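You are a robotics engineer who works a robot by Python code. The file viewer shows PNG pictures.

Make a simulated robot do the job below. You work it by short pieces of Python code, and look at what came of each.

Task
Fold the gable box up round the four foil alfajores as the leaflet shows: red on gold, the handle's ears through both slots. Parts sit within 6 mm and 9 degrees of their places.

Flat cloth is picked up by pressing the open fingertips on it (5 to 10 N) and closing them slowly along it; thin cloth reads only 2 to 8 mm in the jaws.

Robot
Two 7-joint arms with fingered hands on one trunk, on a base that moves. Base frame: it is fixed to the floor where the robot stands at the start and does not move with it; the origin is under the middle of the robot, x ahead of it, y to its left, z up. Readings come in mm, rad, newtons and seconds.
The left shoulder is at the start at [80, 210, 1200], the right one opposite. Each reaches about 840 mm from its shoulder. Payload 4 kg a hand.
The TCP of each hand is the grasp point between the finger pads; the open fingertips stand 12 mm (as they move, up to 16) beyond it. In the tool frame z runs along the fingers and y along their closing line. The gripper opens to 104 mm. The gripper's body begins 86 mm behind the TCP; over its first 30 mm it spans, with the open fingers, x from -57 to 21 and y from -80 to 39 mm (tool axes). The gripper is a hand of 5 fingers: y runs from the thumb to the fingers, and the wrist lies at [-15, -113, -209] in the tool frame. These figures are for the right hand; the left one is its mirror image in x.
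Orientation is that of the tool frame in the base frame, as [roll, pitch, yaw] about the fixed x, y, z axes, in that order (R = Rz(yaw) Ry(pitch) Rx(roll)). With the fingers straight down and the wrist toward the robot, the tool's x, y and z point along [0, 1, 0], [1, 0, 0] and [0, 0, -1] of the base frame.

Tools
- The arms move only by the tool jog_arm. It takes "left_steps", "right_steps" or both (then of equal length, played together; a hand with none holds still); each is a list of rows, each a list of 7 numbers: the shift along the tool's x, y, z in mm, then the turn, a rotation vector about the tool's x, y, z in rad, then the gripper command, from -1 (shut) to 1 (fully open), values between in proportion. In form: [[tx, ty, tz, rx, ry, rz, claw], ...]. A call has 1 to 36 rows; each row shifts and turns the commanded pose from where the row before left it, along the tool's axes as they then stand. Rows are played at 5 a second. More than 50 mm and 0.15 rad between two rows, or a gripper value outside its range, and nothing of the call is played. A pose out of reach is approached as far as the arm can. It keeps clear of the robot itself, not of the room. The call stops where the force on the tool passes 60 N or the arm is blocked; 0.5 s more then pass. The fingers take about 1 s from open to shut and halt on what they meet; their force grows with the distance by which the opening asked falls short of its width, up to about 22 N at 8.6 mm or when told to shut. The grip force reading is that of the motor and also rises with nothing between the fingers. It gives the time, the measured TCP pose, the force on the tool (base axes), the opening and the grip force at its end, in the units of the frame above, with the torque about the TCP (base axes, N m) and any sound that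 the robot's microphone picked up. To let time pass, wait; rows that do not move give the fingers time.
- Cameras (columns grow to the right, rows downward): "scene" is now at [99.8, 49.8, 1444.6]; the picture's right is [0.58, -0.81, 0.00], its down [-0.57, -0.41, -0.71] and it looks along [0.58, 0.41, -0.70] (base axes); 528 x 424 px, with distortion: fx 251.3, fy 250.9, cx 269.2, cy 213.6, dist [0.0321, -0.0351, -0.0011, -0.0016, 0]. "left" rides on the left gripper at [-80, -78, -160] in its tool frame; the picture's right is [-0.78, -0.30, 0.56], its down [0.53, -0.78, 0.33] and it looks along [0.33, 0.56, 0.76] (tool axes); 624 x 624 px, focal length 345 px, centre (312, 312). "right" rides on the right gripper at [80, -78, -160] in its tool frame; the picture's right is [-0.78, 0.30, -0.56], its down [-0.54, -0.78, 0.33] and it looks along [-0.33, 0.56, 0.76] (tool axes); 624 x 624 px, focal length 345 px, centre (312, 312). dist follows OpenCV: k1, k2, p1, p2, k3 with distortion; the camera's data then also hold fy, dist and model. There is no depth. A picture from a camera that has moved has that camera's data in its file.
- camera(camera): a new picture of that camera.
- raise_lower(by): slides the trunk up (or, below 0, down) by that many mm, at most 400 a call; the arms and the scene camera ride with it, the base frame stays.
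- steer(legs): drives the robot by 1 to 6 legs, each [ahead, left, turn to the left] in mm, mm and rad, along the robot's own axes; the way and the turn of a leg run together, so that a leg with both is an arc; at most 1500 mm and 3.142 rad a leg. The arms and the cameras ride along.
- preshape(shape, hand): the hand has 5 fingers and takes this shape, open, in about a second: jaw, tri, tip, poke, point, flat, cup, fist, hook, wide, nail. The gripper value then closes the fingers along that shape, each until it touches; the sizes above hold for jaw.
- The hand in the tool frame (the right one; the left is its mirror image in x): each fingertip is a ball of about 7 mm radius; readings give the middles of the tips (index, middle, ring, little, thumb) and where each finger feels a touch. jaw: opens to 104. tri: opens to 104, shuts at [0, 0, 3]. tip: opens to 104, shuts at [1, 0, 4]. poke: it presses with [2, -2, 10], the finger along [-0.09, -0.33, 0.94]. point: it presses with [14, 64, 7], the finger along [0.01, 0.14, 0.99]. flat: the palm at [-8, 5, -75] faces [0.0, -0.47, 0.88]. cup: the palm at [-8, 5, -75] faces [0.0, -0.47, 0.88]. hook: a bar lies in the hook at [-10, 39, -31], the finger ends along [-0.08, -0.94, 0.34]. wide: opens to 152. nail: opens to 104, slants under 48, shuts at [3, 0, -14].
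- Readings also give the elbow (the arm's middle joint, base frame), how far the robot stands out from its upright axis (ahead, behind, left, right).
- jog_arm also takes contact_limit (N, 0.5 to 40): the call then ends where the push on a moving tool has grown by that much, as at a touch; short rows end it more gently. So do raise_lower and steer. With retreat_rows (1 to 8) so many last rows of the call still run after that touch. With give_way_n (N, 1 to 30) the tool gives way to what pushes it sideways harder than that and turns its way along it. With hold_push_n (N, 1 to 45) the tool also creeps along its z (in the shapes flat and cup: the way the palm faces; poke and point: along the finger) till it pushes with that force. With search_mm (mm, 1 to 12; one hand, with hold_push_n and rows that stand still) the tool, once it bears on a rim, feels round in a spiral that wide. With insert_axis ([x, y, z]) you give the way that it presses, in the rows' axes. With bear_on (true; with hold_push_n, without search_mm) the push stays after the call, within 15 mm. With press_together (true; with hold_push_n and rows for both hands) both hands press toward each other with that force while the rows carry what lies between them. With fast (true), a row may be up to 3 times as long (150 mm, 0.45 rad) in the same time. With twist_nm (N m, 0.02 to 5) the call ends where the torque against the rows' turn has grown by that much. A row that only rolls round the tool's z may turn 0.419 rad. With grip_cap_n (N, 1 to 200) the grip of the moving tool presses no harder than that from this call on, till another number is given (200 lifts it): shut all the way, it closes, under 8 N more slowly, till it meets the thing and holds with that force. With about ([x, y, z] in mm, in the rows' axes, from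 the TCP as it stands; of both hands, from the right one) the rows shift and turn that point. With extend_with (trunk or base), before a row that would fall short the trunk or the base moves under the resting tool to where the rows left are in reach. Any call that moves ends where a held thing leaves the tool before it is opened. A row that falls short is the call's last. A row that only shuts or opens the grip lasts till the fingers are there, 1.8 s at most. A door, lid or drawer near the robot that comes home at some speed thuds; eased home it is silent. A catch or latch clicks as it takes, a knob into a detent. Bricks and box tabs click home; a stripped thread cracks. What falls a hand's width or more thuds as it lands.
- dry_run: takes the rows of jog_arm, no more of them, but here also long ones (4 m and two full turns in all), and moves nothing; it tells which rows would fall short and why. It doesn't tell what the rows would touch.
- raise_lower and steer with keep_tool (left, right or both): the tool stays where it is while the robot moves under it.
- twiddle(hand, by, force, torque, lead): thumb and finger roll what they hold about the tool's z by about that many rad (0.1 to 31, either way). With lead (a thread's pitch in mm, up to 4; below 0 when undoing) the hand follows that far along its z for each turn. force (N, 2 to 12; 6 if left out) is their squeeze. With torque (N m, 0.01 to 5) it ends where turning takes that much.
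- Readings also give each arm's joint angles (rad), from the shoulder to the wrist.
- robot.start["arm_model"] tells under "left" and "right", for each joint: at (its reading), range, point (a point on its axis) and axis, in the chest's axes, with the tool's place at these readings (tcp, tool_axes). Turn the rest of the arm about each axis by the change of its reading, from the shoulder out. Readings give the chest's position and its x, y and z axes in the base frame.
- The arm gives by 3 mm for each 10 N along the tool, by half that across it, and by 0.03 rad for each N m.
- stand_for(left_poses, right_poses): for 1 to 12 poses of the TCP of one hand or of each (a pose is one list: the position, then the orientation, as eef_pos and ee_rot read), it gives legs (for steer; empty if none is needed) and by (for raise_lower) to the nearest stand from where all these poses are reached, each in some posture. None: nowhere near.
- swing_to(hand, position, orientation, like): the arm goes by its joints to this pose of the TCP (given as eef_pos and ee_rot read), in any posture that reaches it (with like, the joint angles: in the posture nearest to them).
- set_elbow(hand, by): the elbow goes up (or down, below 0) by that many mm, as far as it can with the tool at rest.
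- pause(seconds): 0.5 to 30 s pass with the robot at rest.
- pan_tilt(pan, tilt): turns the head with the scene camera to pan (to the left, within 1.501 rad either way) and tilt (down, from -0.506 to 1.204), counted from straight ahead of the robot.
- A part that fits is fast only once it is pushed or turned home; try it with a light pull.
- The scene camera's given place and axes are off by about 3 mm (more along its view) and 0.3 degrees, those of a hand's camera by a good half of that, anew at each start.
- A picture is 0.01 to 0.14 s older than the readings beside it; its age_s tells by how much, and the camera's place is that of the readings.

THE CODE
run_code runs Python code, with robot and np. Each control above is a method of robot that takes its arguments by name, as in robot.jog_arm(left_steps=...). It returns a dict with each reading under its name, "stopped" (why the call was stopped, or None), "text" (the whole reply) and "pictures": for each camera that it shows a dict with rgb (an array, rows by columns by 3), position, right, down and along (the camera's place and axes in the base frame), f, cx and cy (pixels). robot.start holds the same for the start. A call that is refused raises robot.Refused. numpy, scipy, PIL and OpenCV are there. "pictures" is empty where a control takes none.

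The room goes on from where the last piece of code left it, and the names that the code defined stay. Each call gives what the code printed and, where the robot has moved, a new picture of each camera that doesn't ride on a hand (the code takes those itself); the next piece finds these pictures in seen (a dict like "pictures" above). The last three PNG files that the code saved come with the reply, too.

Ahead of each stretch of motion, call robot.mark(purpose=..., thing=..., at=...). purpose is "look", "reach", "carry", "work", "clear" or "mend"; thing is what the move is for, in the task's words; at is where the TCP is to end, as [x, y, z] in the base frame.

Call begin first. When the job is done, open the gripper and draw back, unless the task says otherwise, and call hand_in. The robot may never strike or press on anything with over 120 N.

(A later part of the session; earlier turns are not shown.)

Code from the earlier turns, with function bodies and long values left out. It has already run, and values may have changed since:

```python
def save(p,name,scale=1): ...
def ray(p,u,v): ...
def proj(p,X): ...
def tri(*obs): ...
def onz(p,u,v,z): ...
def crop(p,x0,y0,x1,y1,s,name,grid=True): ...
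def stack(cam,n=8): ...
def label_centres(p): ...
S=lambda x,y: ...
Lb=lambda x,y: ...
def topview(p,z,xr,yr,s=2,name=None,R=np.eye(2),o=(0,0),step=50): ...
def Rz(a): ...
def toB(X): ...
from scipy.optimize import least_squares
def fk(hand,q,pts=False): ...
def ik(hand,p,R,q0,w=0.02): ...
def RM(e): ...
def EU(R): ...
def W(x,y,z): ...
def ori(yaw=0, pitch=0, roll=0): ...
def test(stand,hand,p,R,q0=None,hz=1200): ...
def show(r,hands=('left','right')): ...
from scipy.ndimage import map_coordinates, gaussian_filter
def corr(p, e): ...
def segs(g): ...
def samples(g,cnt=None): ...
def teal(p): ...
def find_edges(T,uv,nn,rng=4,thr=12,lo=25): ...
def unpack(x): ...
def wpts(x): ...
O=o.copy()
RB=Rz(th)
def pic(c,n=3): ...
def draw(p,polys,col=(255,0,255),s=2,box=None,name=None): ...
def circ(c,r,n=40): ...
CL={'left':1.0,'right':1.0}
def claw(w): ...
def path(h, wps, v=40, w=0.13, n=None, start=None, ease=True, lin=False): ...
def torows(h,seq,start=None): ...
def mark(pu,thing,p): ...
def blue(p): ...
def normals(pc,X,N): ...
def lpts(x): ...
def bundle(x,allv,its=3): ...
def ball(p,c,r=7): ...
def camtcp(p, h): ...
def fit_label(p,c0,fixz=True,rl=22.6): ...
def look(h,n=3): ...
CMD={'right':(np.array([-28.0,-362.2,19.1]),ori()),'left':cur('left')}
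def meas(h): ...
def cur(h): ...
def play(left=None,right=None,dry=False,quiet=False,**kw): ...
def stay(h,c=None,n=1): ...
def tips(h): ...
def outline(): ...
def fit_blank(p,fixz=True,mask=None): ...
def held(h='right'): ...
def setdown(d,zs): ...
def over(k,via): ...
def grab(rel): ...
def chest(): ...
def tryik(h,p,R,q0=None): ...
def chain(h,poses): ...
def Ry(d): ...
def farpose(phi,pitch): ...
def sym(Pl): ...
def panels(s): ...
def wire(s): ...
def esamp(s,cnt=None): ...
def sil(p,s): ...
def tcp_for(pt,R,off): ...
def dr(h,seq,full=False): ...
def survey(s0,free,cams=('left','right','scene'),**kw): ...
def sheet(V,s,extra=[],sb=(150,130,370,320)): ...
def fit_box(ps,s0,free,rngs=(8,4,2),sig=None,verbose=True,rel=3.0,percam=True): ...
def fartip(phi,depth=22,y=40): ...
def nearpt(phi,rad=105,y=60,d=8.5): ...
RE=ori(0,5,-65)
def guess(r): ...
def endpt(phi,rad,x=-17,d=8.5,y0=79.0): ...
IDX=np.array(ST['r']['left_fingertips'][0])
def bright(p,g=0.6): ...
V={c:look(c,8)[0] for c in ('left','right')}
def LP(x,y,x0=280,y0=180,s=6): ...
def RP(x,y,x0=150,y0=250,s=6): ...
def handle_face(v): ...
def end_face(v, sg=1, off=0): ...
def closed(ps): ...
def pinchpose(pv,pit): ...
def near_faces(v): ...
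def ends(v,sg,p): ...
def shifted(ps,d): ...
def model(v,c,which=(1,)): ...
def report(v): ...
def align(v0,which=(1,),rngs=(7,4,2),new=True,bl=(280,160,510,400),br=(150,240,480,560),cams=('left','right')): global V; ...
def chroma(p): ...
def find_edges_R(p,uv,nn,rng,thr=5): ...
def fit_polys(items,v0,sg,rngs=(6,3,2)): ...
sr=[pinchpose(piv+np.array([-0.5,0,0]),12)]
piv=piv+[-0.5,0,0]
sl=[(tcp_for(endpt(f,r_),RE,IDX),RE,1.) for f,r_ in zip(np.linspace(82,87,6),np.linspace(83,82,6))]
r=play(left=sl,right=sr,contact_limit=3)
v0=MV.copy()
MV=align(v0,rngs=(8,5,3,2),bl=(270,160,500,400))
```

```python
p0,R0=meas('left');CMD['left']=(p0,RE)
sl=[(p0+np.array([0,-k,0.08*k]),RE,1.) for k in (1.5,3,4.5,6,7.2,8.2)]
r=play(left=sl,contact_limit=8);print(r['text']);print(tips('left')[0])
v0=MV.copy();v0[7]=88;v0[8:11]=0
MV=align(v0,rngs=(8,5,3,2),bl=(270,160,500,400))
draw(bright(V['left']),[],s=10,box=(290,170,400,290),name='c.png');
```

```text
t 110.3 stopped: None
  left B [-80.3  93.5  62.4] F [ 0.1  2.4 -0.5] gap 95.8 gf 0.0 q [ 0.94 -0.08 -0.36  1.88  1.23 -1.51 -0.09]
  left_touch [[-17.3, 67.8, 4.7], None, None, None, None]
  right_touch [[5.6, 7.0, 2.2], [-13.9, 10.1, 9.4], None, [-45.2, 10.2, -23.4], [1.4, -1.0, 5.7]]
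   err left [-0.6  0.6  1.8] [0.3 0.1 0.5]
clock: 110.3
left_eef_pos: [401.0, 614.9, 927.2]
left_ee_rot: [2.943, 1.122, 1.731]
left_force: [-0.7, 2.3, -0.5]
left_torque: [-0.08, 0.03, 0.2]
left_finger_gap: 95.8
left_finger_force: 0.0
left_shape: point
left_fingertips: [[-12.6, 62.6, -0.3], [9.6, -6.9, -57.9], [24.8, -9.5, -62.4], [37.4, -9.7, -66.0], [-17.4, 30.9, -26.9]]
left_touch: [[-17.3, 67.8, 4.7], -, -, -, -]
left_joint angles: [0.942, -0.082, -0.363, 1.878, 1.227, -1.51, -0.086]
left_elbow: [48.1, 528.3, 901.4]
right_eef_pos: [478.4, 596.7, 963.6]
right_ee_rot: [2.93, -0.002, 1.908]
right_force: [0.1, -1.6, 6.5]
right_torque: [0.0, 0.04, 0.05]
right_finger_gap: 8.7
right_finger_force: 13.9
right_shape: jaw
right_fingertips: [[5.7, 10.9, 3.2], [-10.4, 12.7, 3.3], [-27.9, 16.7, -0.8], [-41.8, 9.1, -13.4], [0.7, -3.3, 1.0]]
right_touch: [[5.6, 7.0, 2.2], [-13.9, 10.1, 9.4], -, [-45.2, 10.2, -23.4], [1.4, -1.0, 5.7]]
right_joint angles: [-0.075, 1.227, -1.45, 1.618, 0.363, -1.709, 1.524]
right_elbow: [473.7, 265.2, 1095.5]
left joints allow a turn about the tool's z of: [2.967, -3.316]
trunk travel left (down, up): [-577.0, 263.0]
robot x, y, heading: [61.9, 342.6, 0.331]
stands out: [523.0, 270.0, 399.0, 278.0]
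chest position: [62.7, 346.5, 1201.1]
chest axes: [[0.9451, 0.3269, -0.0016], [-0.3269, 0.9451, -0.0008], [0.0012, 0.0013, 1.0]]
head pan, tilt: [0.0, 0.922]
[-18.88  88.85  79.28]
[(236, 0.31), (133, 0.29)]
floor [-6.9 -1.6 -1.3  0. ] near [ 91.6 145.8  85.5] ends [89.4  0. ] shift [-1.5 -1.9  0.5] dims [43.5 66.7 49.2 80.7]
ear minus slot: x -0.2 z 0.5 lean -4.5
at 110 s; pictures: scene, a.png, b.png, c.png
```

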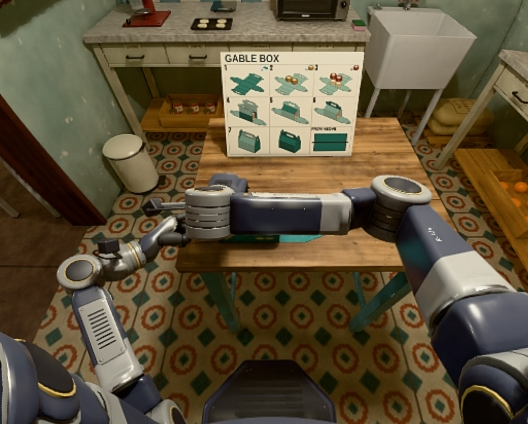

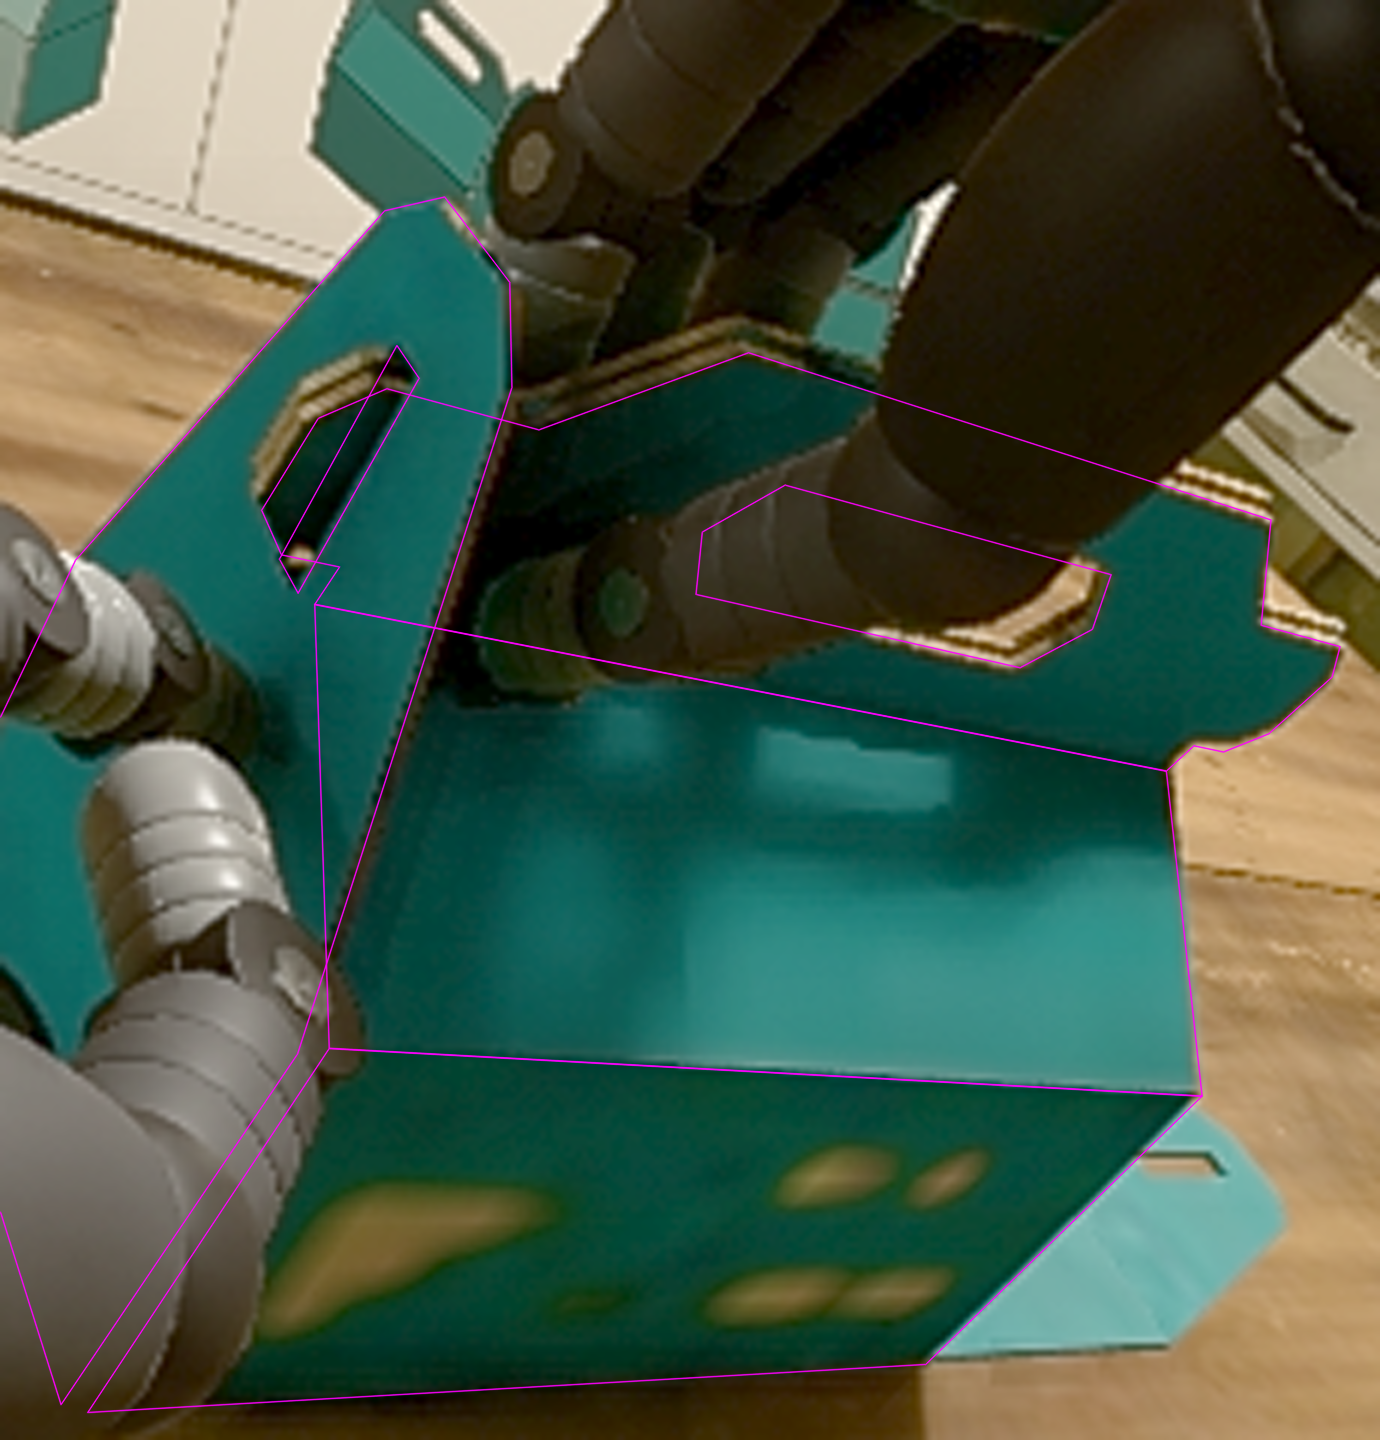

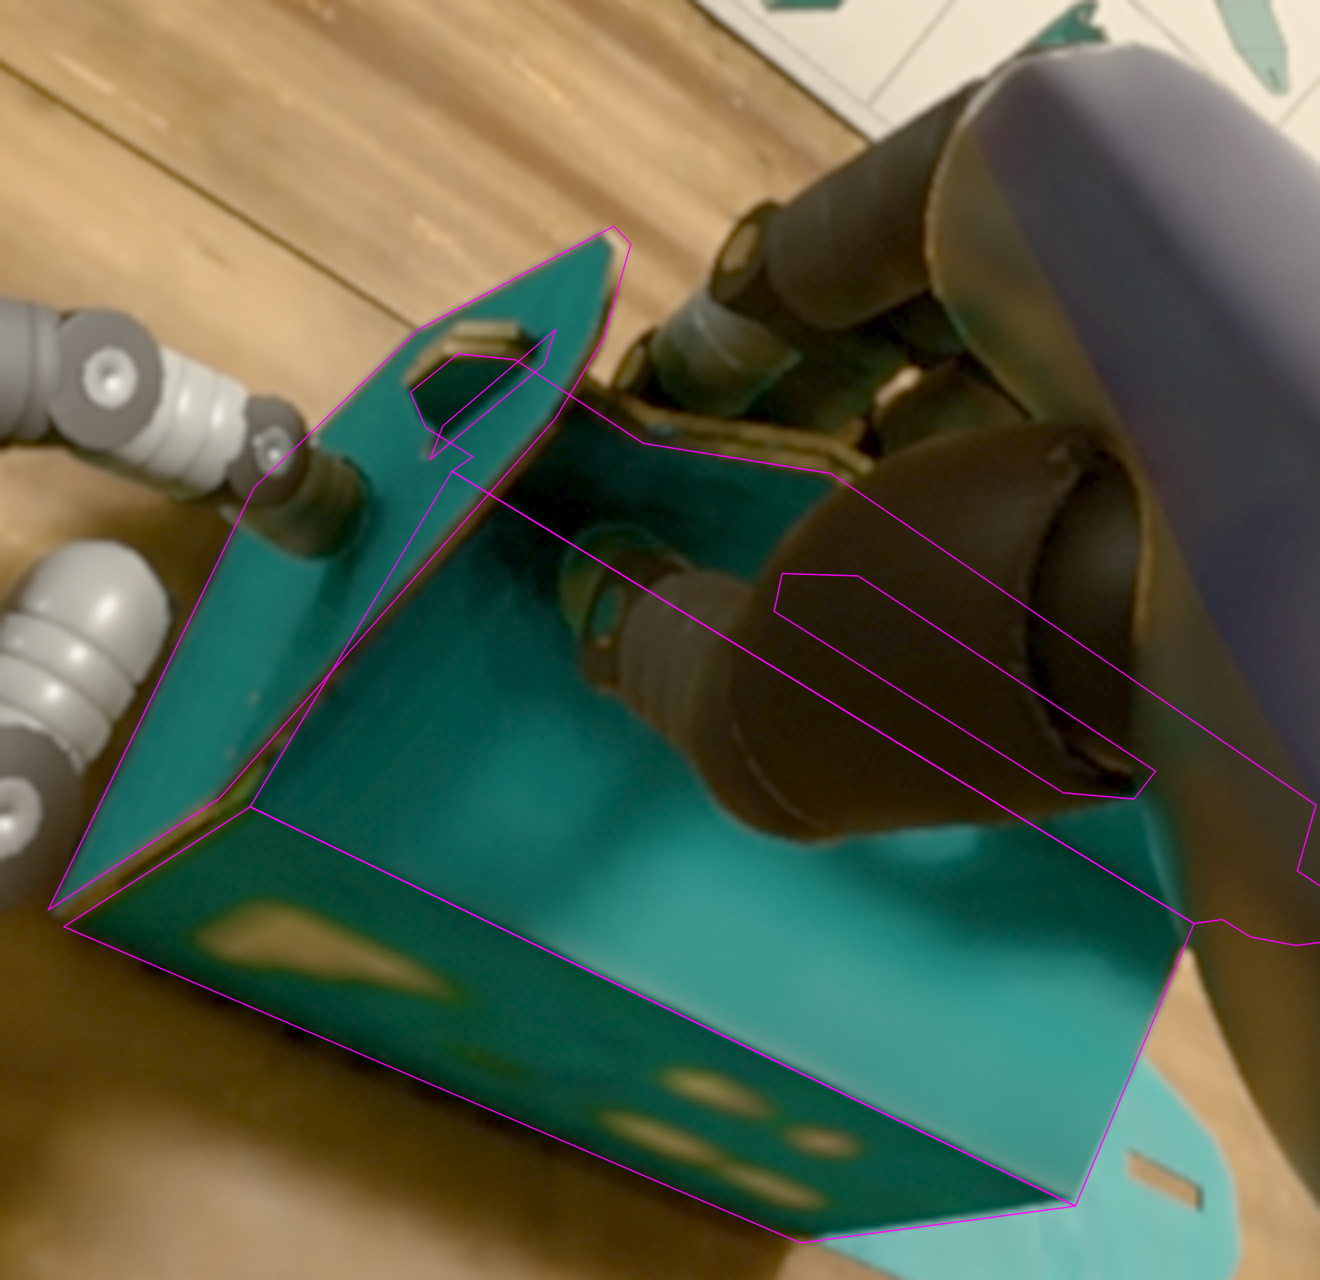

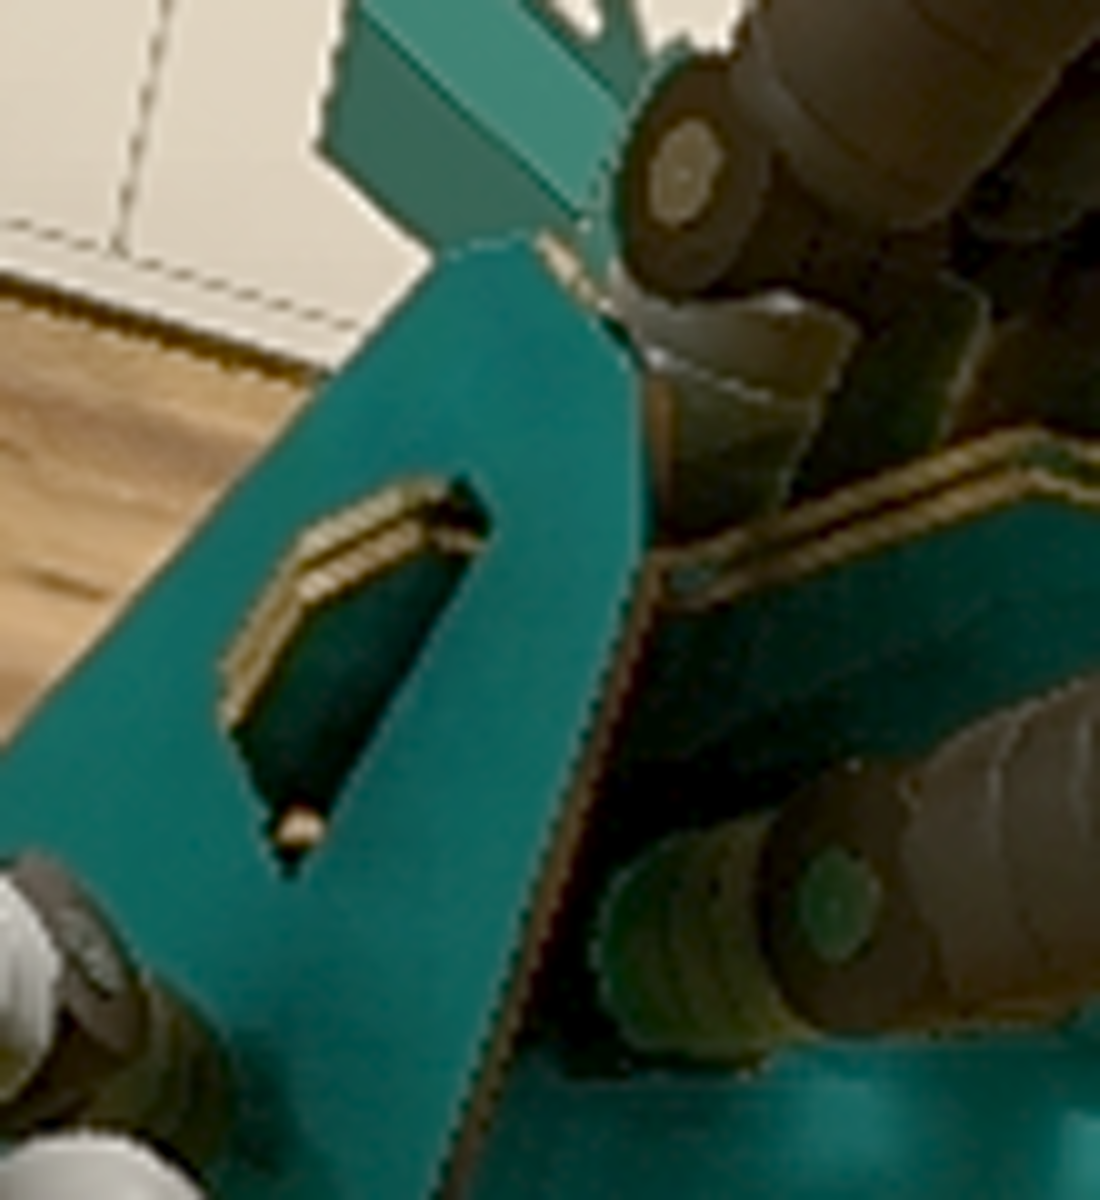

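```python
p0,R0=cur('left')
sl=[(p0+np.array([0,-k,0]),RE,1.) for k in (1,2,3)]
r=play(left=sl,contact_limit=5);print([l for l in r['text'].split('\n') if not l.startswith(('left_','right_'))]);print(tips('left')[0],r['right_force'])
v0=MV.copy();v0[7]=90;v0[8:11]=0
MV=align(v0,rngs=(5,3,2),bl=(270,160,500,400))
```

```text
t 111.2 stopped: None
  left B [-79.3  91.1  61.4] F [-0.2  4.3 -0.9] gap 0.0 gf 0.0 q [ 0.94 -0.09 -0.36  1.88  1.22 -1.5  -0.08]
  left_touch [[-17.2, 67.6, 4.3], None, None, None, None]
  right_touch [[6.2, 7.2, 2.7], [-13.8, 10.3, 9.7], None, [-45.2, 10.0, -23.1], [0.7, -0.7, 5.1]]
  heard click, click
   err left [0.5 1.1 0.4] [0.1 0.1 0.7]
['clock: 111.2', "left joints allow a turn about the tool's z of: [2.967, -3.316]", 'trunk travel left (down, up): [-577.0, 263.0]', 'robot x, y, heading: [61.9, 342.6, 0.331]', 'stands out: [523.0, 270.0, 397.0, 278.0]', 'chest position: [62.6, 346.7, 1201.1]', 'chest axes: [[0.945, 0.327, -0.0016], [-0.327, 0.945, -0.001], [0.0012, 0.0015, 1.0]]', 'head pan, tilt: [0.0, 0.922]', 'heard: click, click']
[-18.4   85.88  80.01] [1.0, -1.7, 7.3]
[(235, 0.25), (125, 0.29)]
floor [-5.7 -1.1 -1.7 -0.2] near [ 91.9 145.9  84.8] ends [90.4  0. ] shift [-2.6 -1.9  0.6] dims [43.4 67.  48.8 80.1]
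ear minus slot: x -0.3 z 0.5 lean -5.2
at 111 s; pictures: scene, a.png, b.png
```

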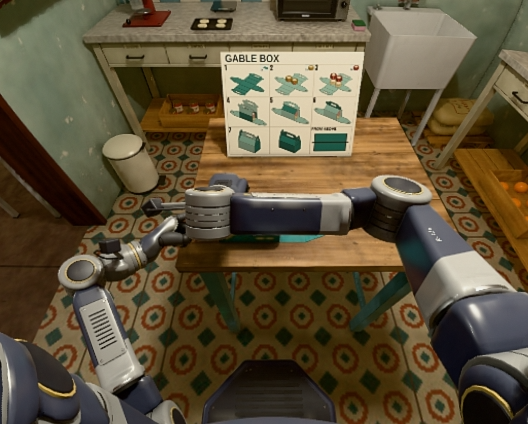

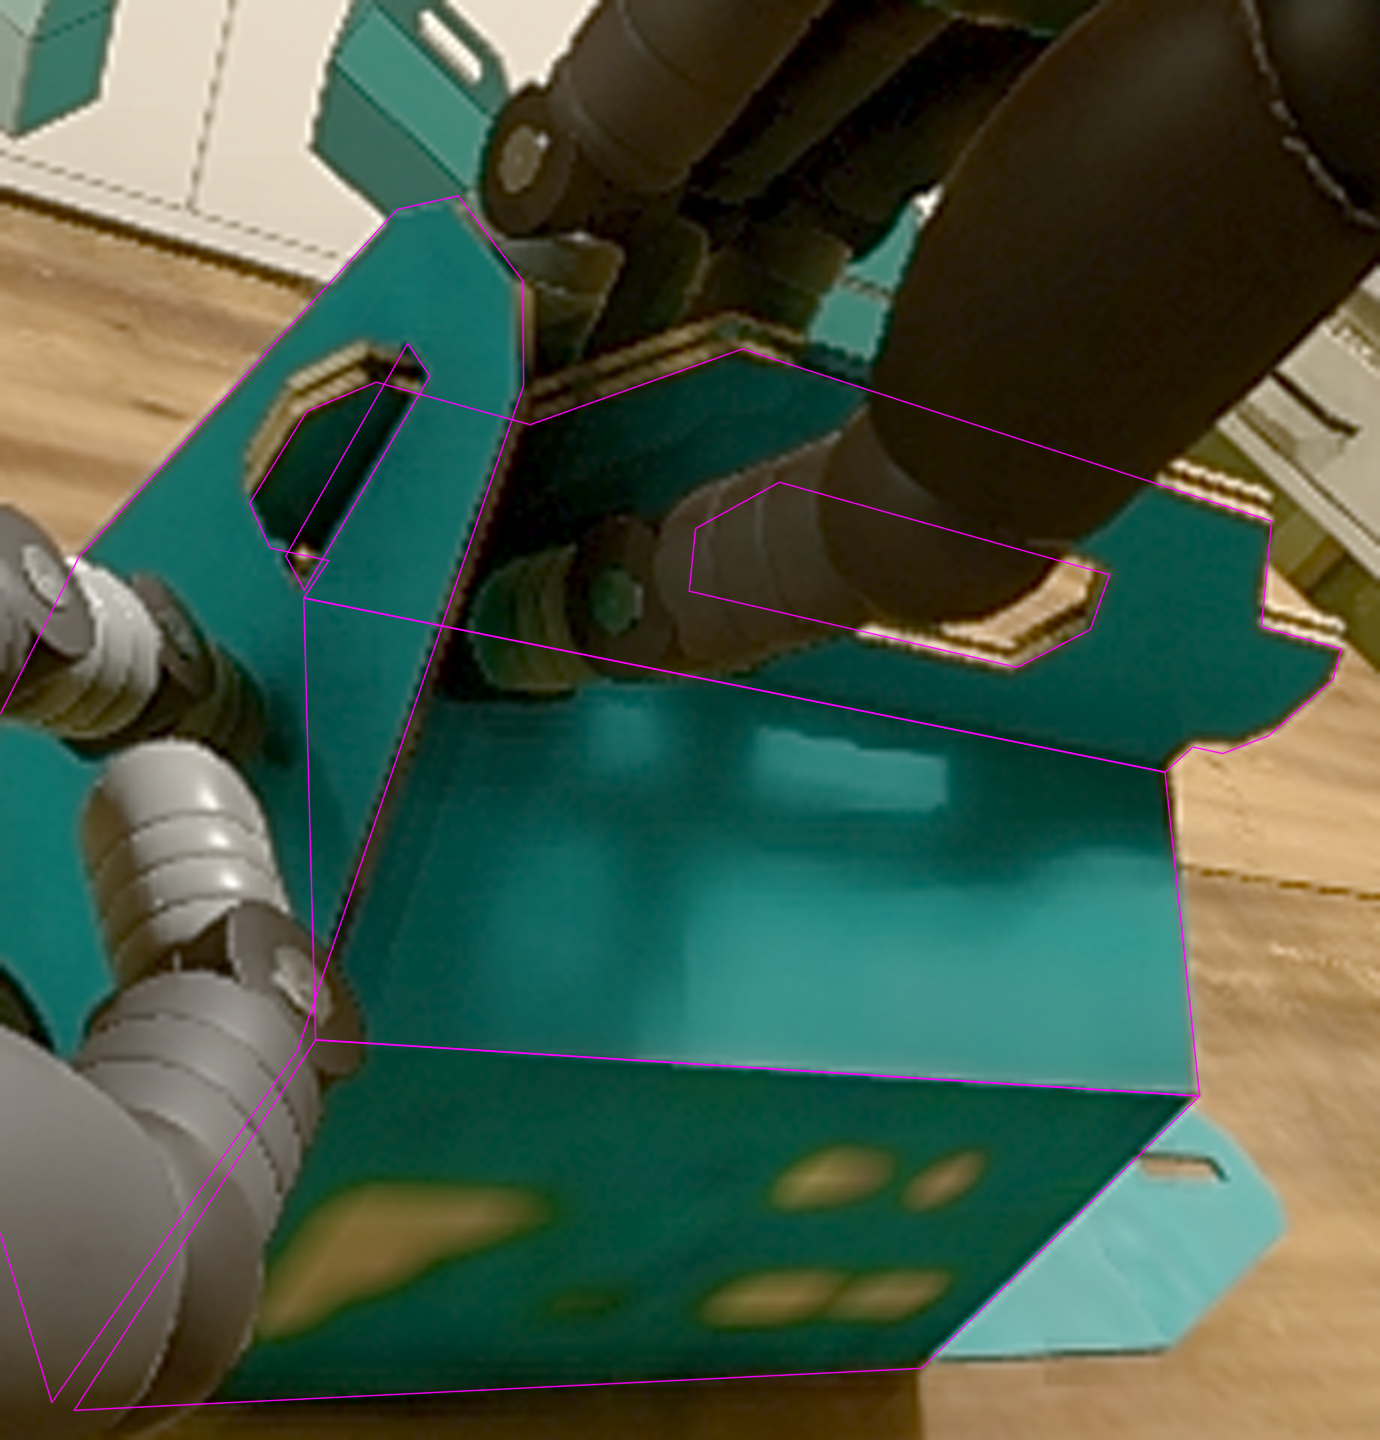

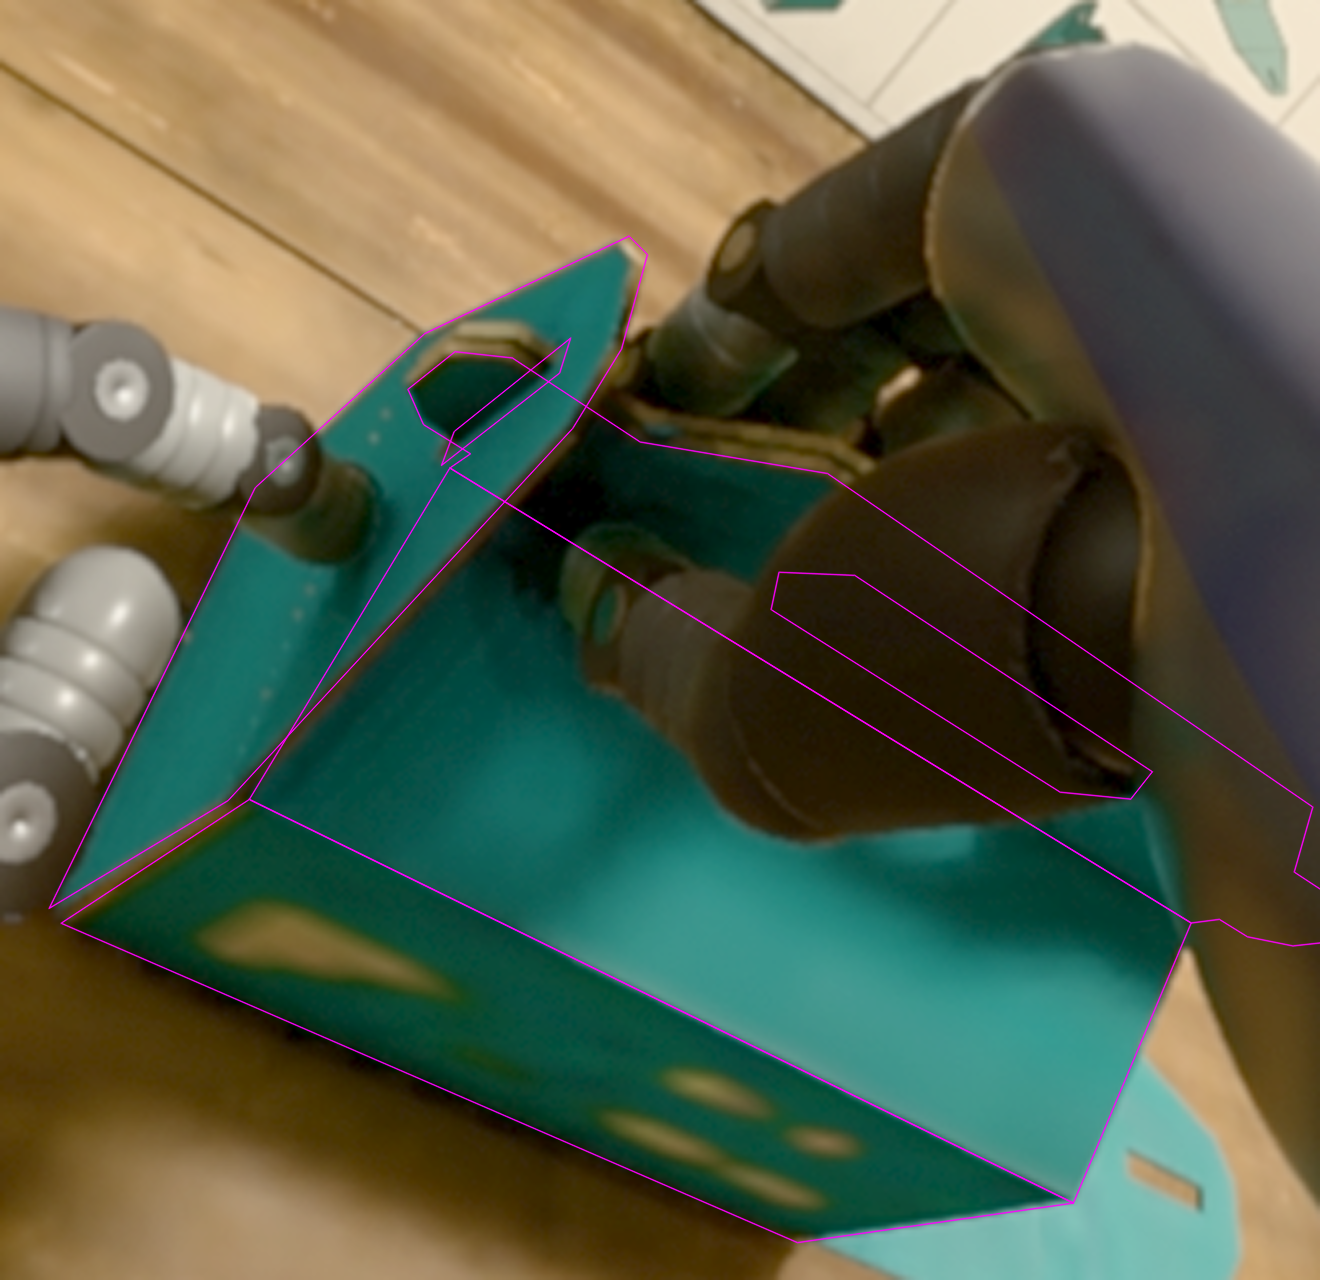

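```python
mark('clear','handles of the gable box',cur('right')[0]+[0,0,8])
pL,_=cur('left');pR,RR=cur('right');print(pL,pR)
sl=[(pL+[0,k,0],RE,1.) for k in (2,4,6,7)]
sr=[(pR+[0,0,z],RR,c) for z,c in ((2,-1.),(4.5,-1.),(6.5,-1.),(7,claw(24)),(8,claw(40)),(9,claw(44)),(10,claw(44)))]
r=play(left=sl,right=sr);CMD['right']=sr[-1][:2];print(r['right_fingertips'])
v0=MV.copy();v0[8:11]=0;v0[:4]=[-7.5,-1,-2.5,0.2];v0[4:8]=[91.5,144,90,90]
MV=align(v0,rngs=(8,5,3,2),bl=(270,160,520,400))
```

```text
[-79.71  90.29  61.16] [-14.36  51.5   91.35]
t 113.6 stopped: None
  left B [-79.6  95.3  59.5] F [-0.3 -0.4  0.7] gap 0.0 gf 0.2 q [ 0.94 -0.07 -0.36  1.86  1.24 -1.52 -0.09]
  right B [-14.3  50.5 104. ] F [-0.  -0.3 -0.1] gap 42.7 gf 0.1 q [-0.08  1.24 -1.44  1.62  0.37 -1.73  1.52]
   err left [ 0.2 -2.  -1.6] [ 0.  -0.1 -0.4]
   err right [ 0.1 -1.   2.7] [ 0.1 -0.1  0.3]
[[6.0, 28.7, 4.0], [-10.3, 29.1, 4.3], [-28.7, 29.0, 0.5], [-43.0, 31.8, -12.7], [-0.3, -30.1, 3.6]]
[(235, 0.27), (139, 0.45)]
floor [-10.   -1.5  -2.1  -0.5] near [ 91.9 146.   84.7] ends [90.8  0. ] shift [-0.9 -1.   0.5] dims [43.8 67.1 48.9 80.2]
ear minus slot: x -0.5 z 0.5 lean -5.3
at 114 s; pictures: scene, a.png, b.png
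```

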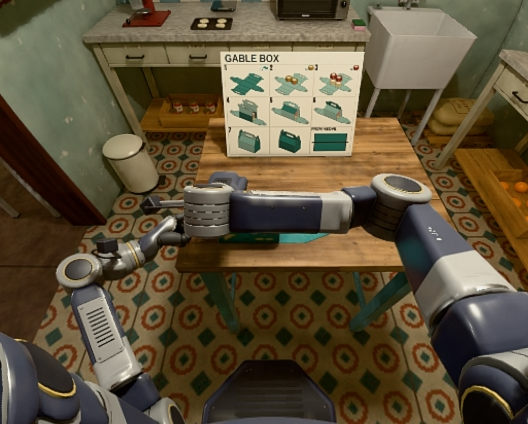

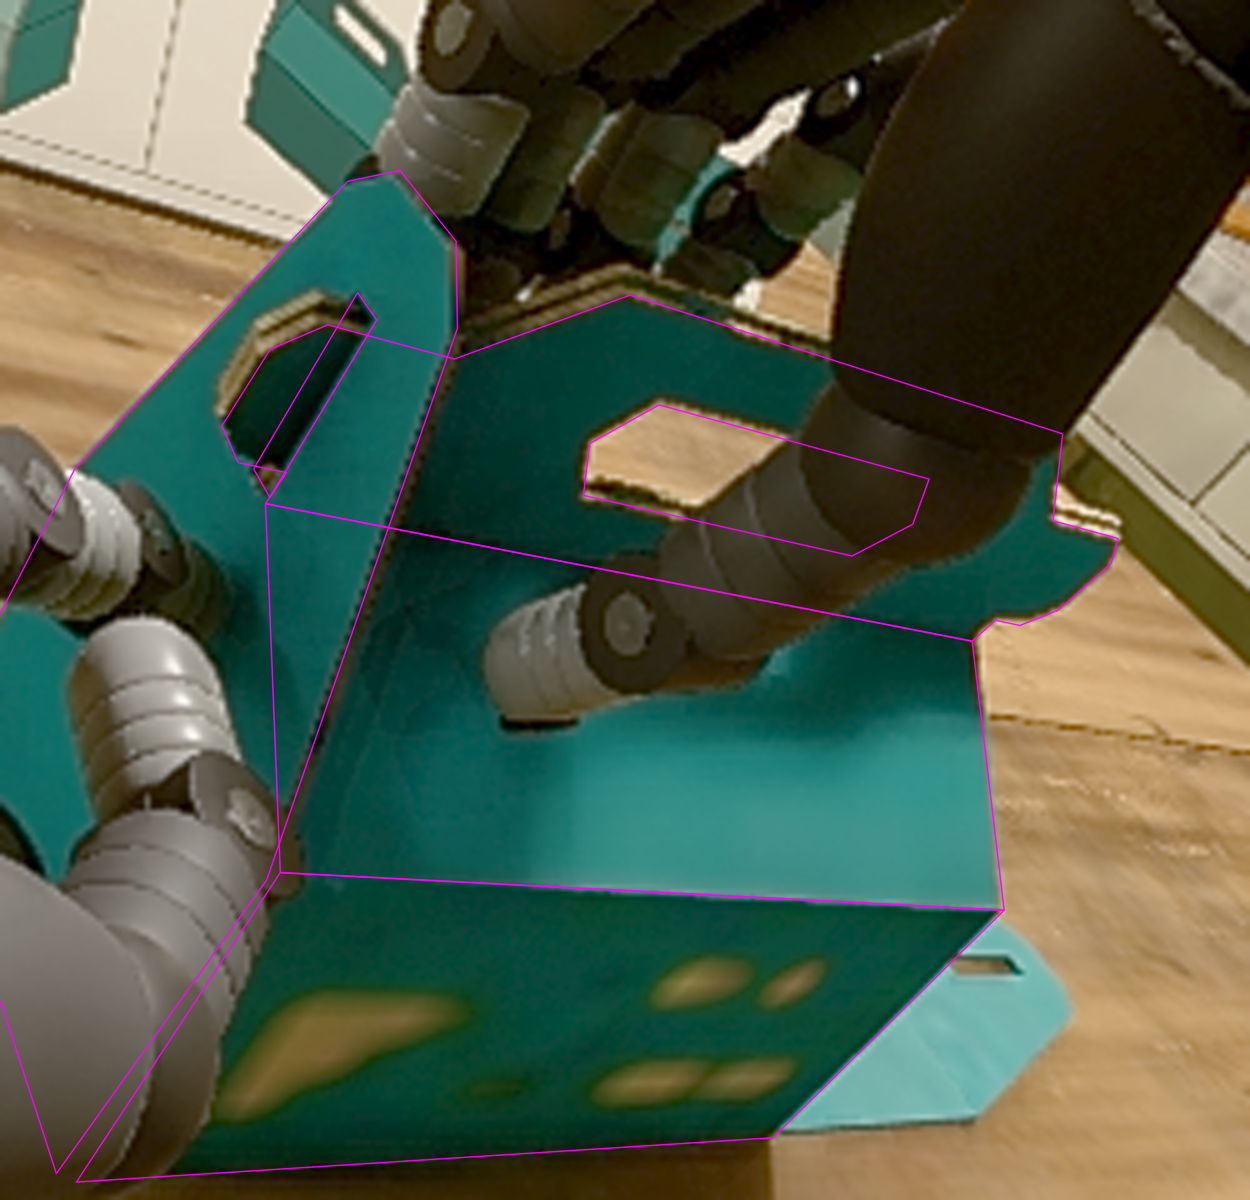

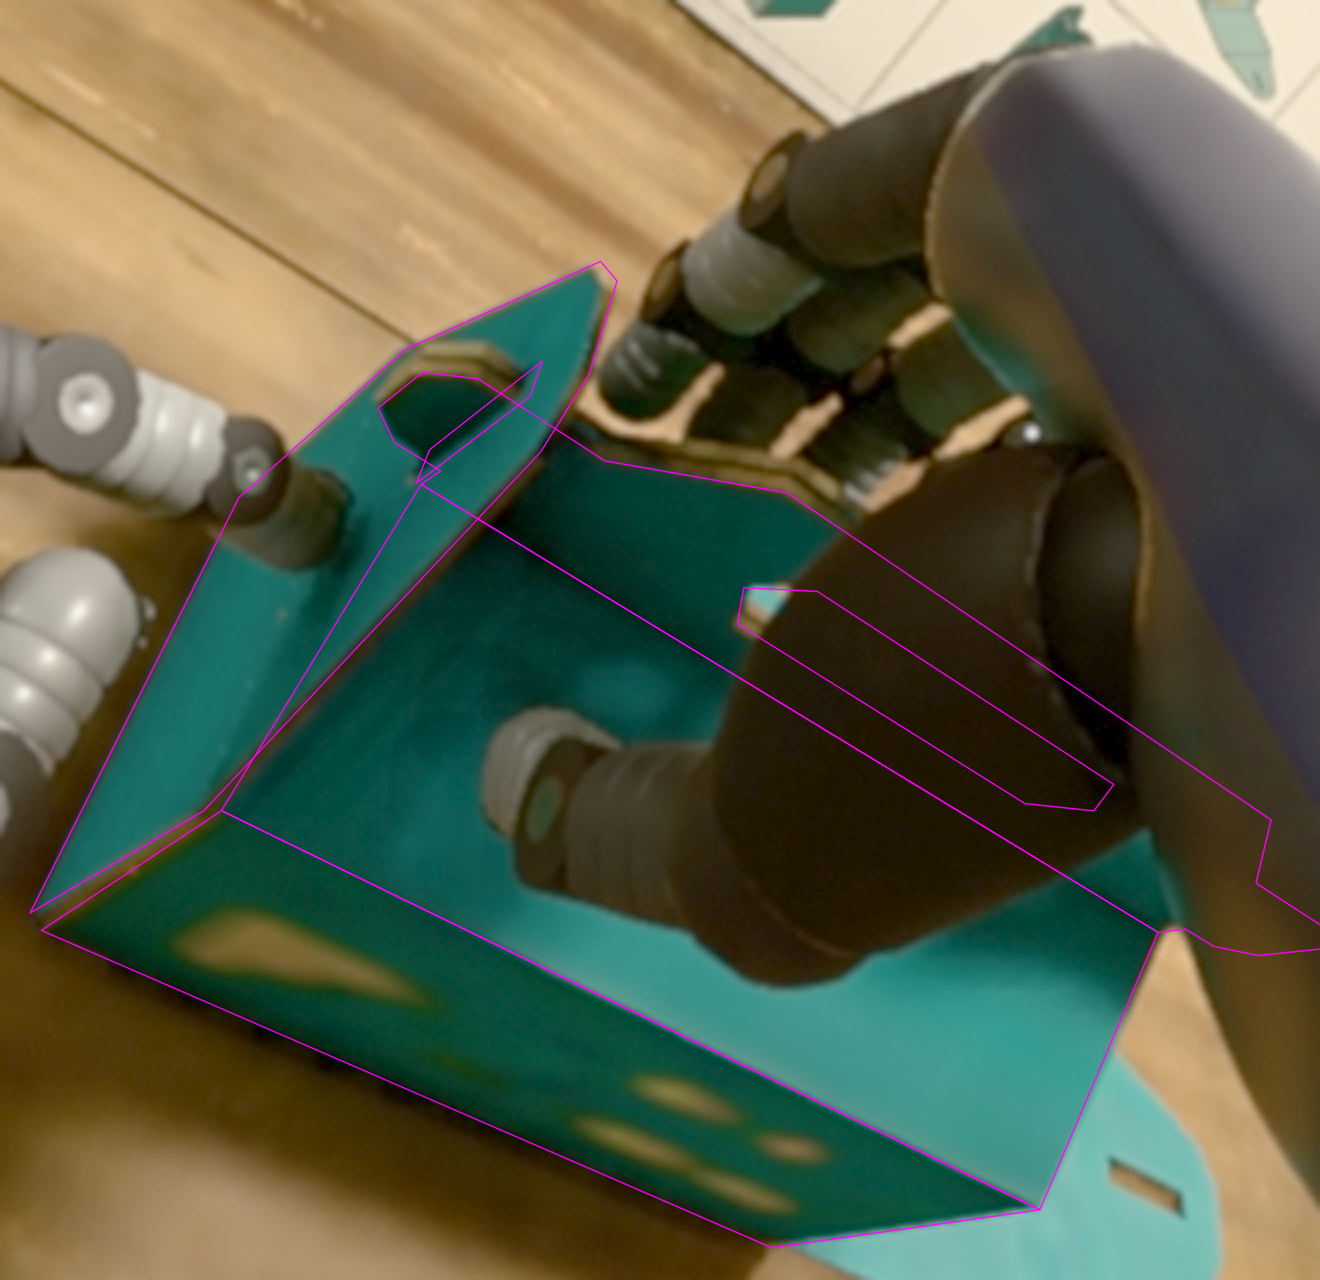

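```python
RER=ori(0,5,65);IDR=np.array([13.8,63,-0.5])
pR,RR=cur('right');pL,_=cur('left')
sr=path('right',[([pR[0],pR[1]-2,152],RR),([-35,-70,180],ori(0,8,18)),([-60,-175,150],ori(0,5,42))],v=36,w=0.12)
sl=path('left',[([-82,130,75],RE),([-50,140,175],ori(0,5,-30))],n=len(sr))
sr2=path('right',[(tcp_for([-18,-245,58],RER,IDR),RER,1.)],start=sr[-1][:2])
sl2=path('left',[([-14,50,182],ori(0,4,-5)),([-10,10,150],ori(0,4,0))],start=sl[-1][:2]);n=max(len(sr2),len(sl2))
print(len(sr),len(sr2),len(sl2))
play(left=sl+sl2+[sl2[-1]]*(n-len(sl2)),right=sr+sr2+[sr2[-1]]*(n-len(sr2)),dry=True)
mark('reach','handles and right end wall of the gable box',[-10,10,100])
r=play(left=sl,right=sr)
r=robot.preshape(shape='point',hand='right');CL['right']=1.0
r=robot.preshape(shape='jaw',hand='left');CL['left']=1.0;show(r);print(r['right_fingertips'],r['left_fingertips'])
V={c:look(c,4)[0] for c in ('left','right','scene')}
save(V['left'],'a.png',2);save(V['right'],'b.png',2)
```

```text
11 6 7
every row is in reach
left fingertips at the last pose, as now bent (base frame): [[560.0, 563.0, 1019.0], [482.0, 562.0, 1072.0], [474.0, 575.0, 1077.0], [470.0, 587.0, 1080.0], [528.0, 550.0, 1044.0]]
right fingertips at the last pose, as now bent (base frame): [[541.0, 306.0, 913.0], [544.0, 300.0, 897.0], [549.0, 290.0, 884.0], [558.0, 275.0, 875.0], [487.0, 283.0, 903.0]]
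t 117.1 stopped: None
  left B [-50.1 136.4 174.6] F [-0.5 -0.2 -0.5] gap 0.0 gf 0.1 q [ 0.78  0.55 -0.44  2.15  0.88 -1.79  0.43]
  right B [ -56.6 -176.5  150.8] F [-1.  -0.3 -0.3] gap 42.7 gf 0.1 q [ 1.35  0.65 -1.28  2.19  1.04 -1.24  0.7 ]
   err left [-0.1 -3.6 -0.4] [-0.1 -0.  -0. ]
   err right [ 3.4 -1.5  0.8] [ 0.3 -0.   0.1]
t 119.6 stopped: None
  left B [-50.1 136.3 174.5] F [ 0.3  0.6 -0.4] gap 95.7 gf 0.1 q [ 0.78  0.55 -0.44  2.15  0.88 -1.79  0.43]
  right B [ -56.5 -176.6  150.8] F [ 0.3 -0.2  0.6] gap 95.9 gf 0.0 q [ 1.35  0.65 -1.28  2.19  1.04 -1.24  0.7 ]
[[14.2, 61.7, -0.2], [-10.0, -6.9, -56.5], [-25.0, -9.3, -62.7], [-36.9, -10.8, -67.2], [18.4, 30.9, -27.3]] [[-5.8, 58.4, 2.5], [11.0, 54.5, 4.0], [27.3, 51.0, 2.8], [43.5, 50.6, -15.9], [-1.6, -54.3, 2.7]]
at 121 s; pictures: scene, a.png, b.png
```

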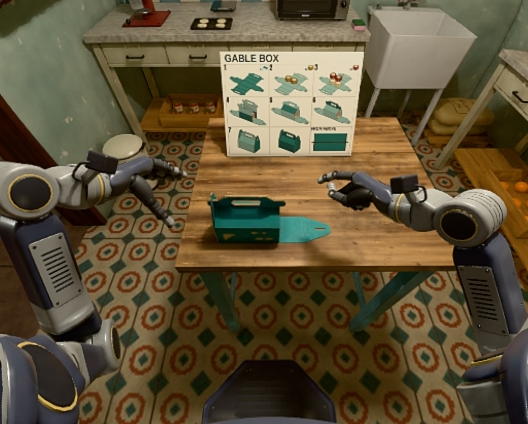

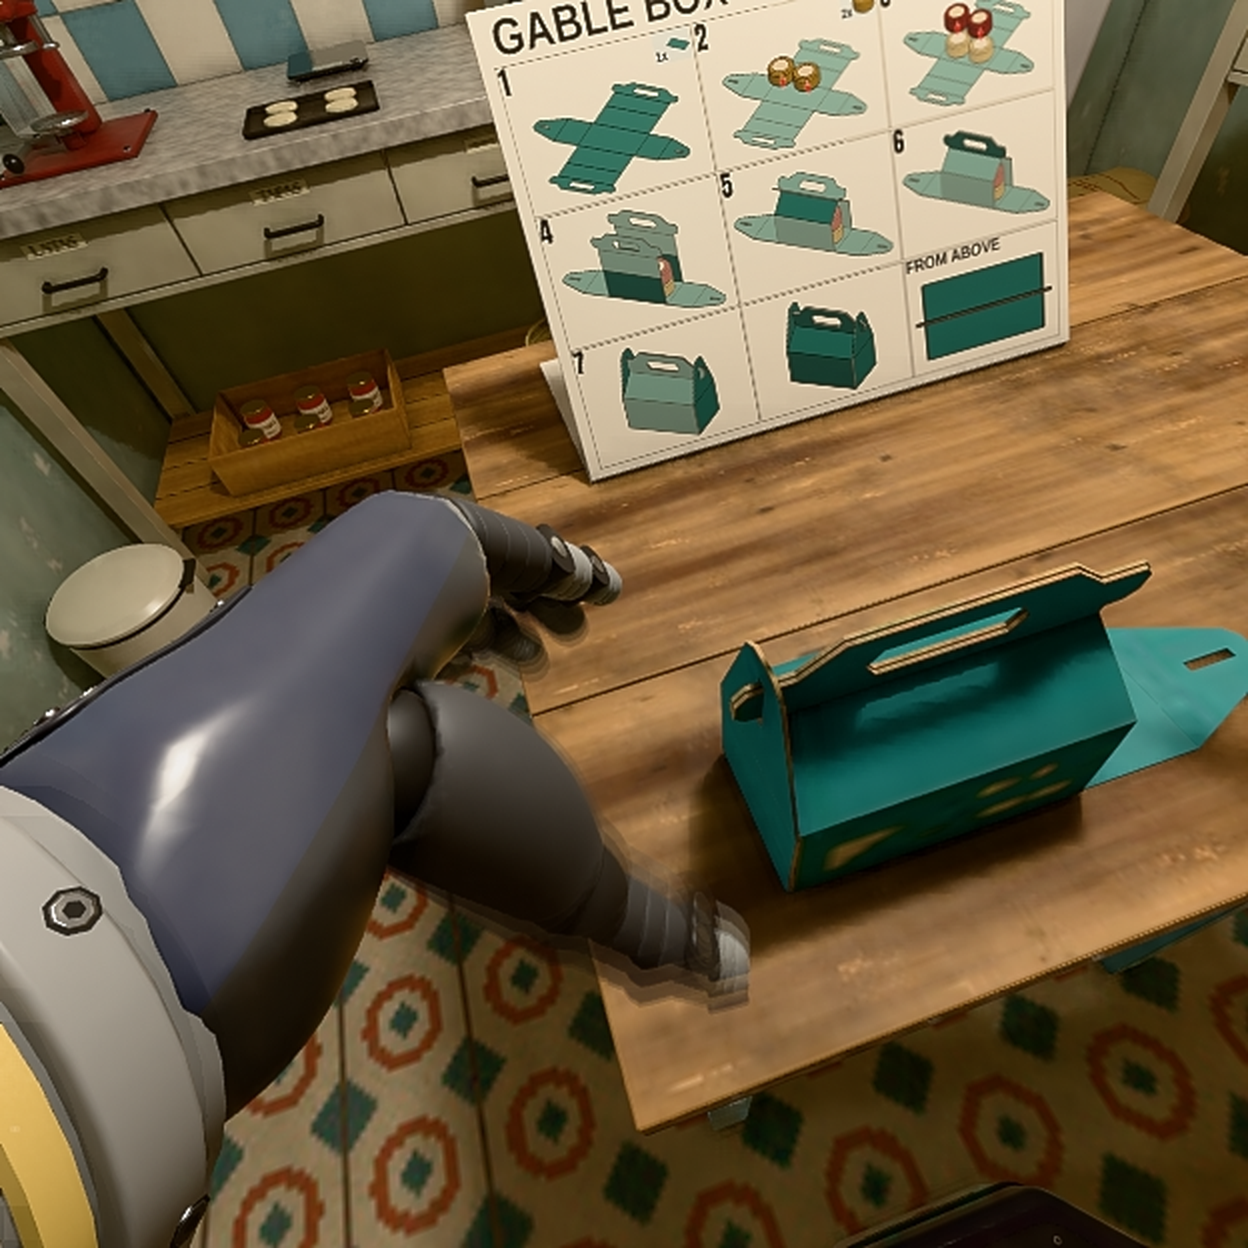

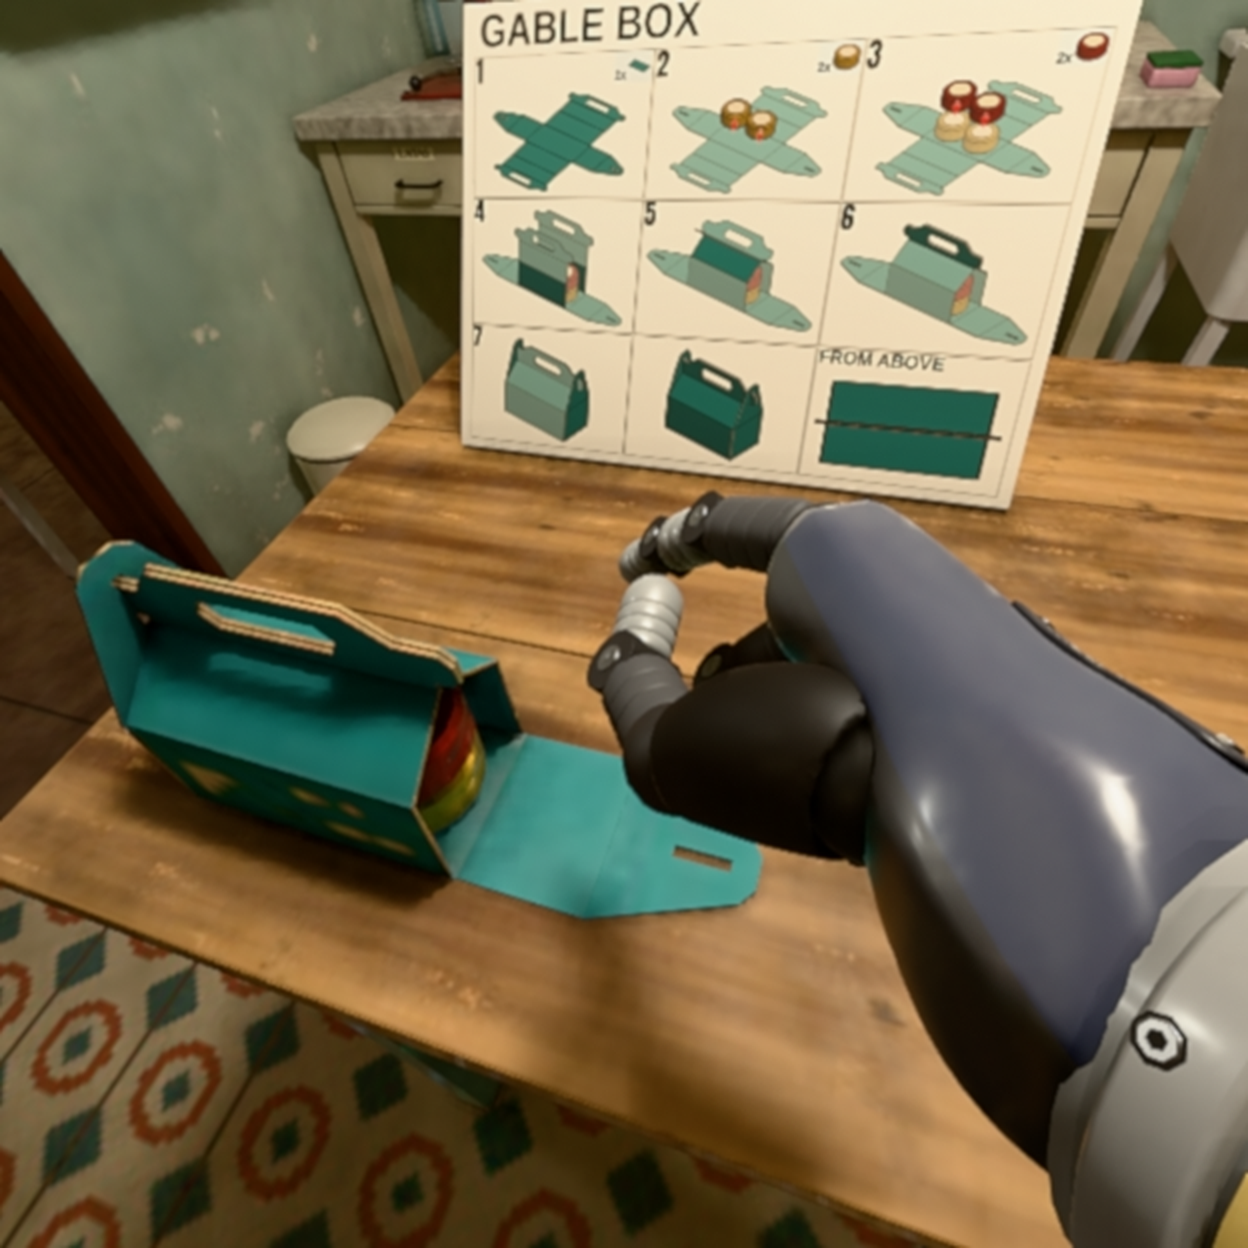

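```python
v0=MV.copy();v0[8:11]=0;v0[:4]=[-8.5,-1.5,-2.5,0.0];v0[4:8]=[91.5,146,86,90.5];v0[15]=0
MV=align(v0,which=(1,-1),rngs=(6,4,2),bl=(340,260,624,460),br=(20,250,400,480))
c=MV[:3]+MV[8:11];Rr=Rz(np.radians(MV[3]))
def cyl(x,y,z0): return [circ(c+Rr@[x,y,z0+z],34.8) for z in (4,26)]
draw(bright(V['right']),cyl(0,-38,1)+cyl(0,-38,31),s=10,box=(185,320,285,440),name='c.png');
```

```text
[(420, 0.24), (404, 0.41)]
floor [-8.1 -1.2 -1.7 -0.5] near [ 91.9 145.3  85.4] ends [90.4  0.7] shift [-1.3 -1.6 -2.1] dims [43.6 67.7 48.9 79.9]
ear minus slot: x -0.5 z 1.7 lean -4.6
at 123 s; pictures: a.png, b.png, c.png
```

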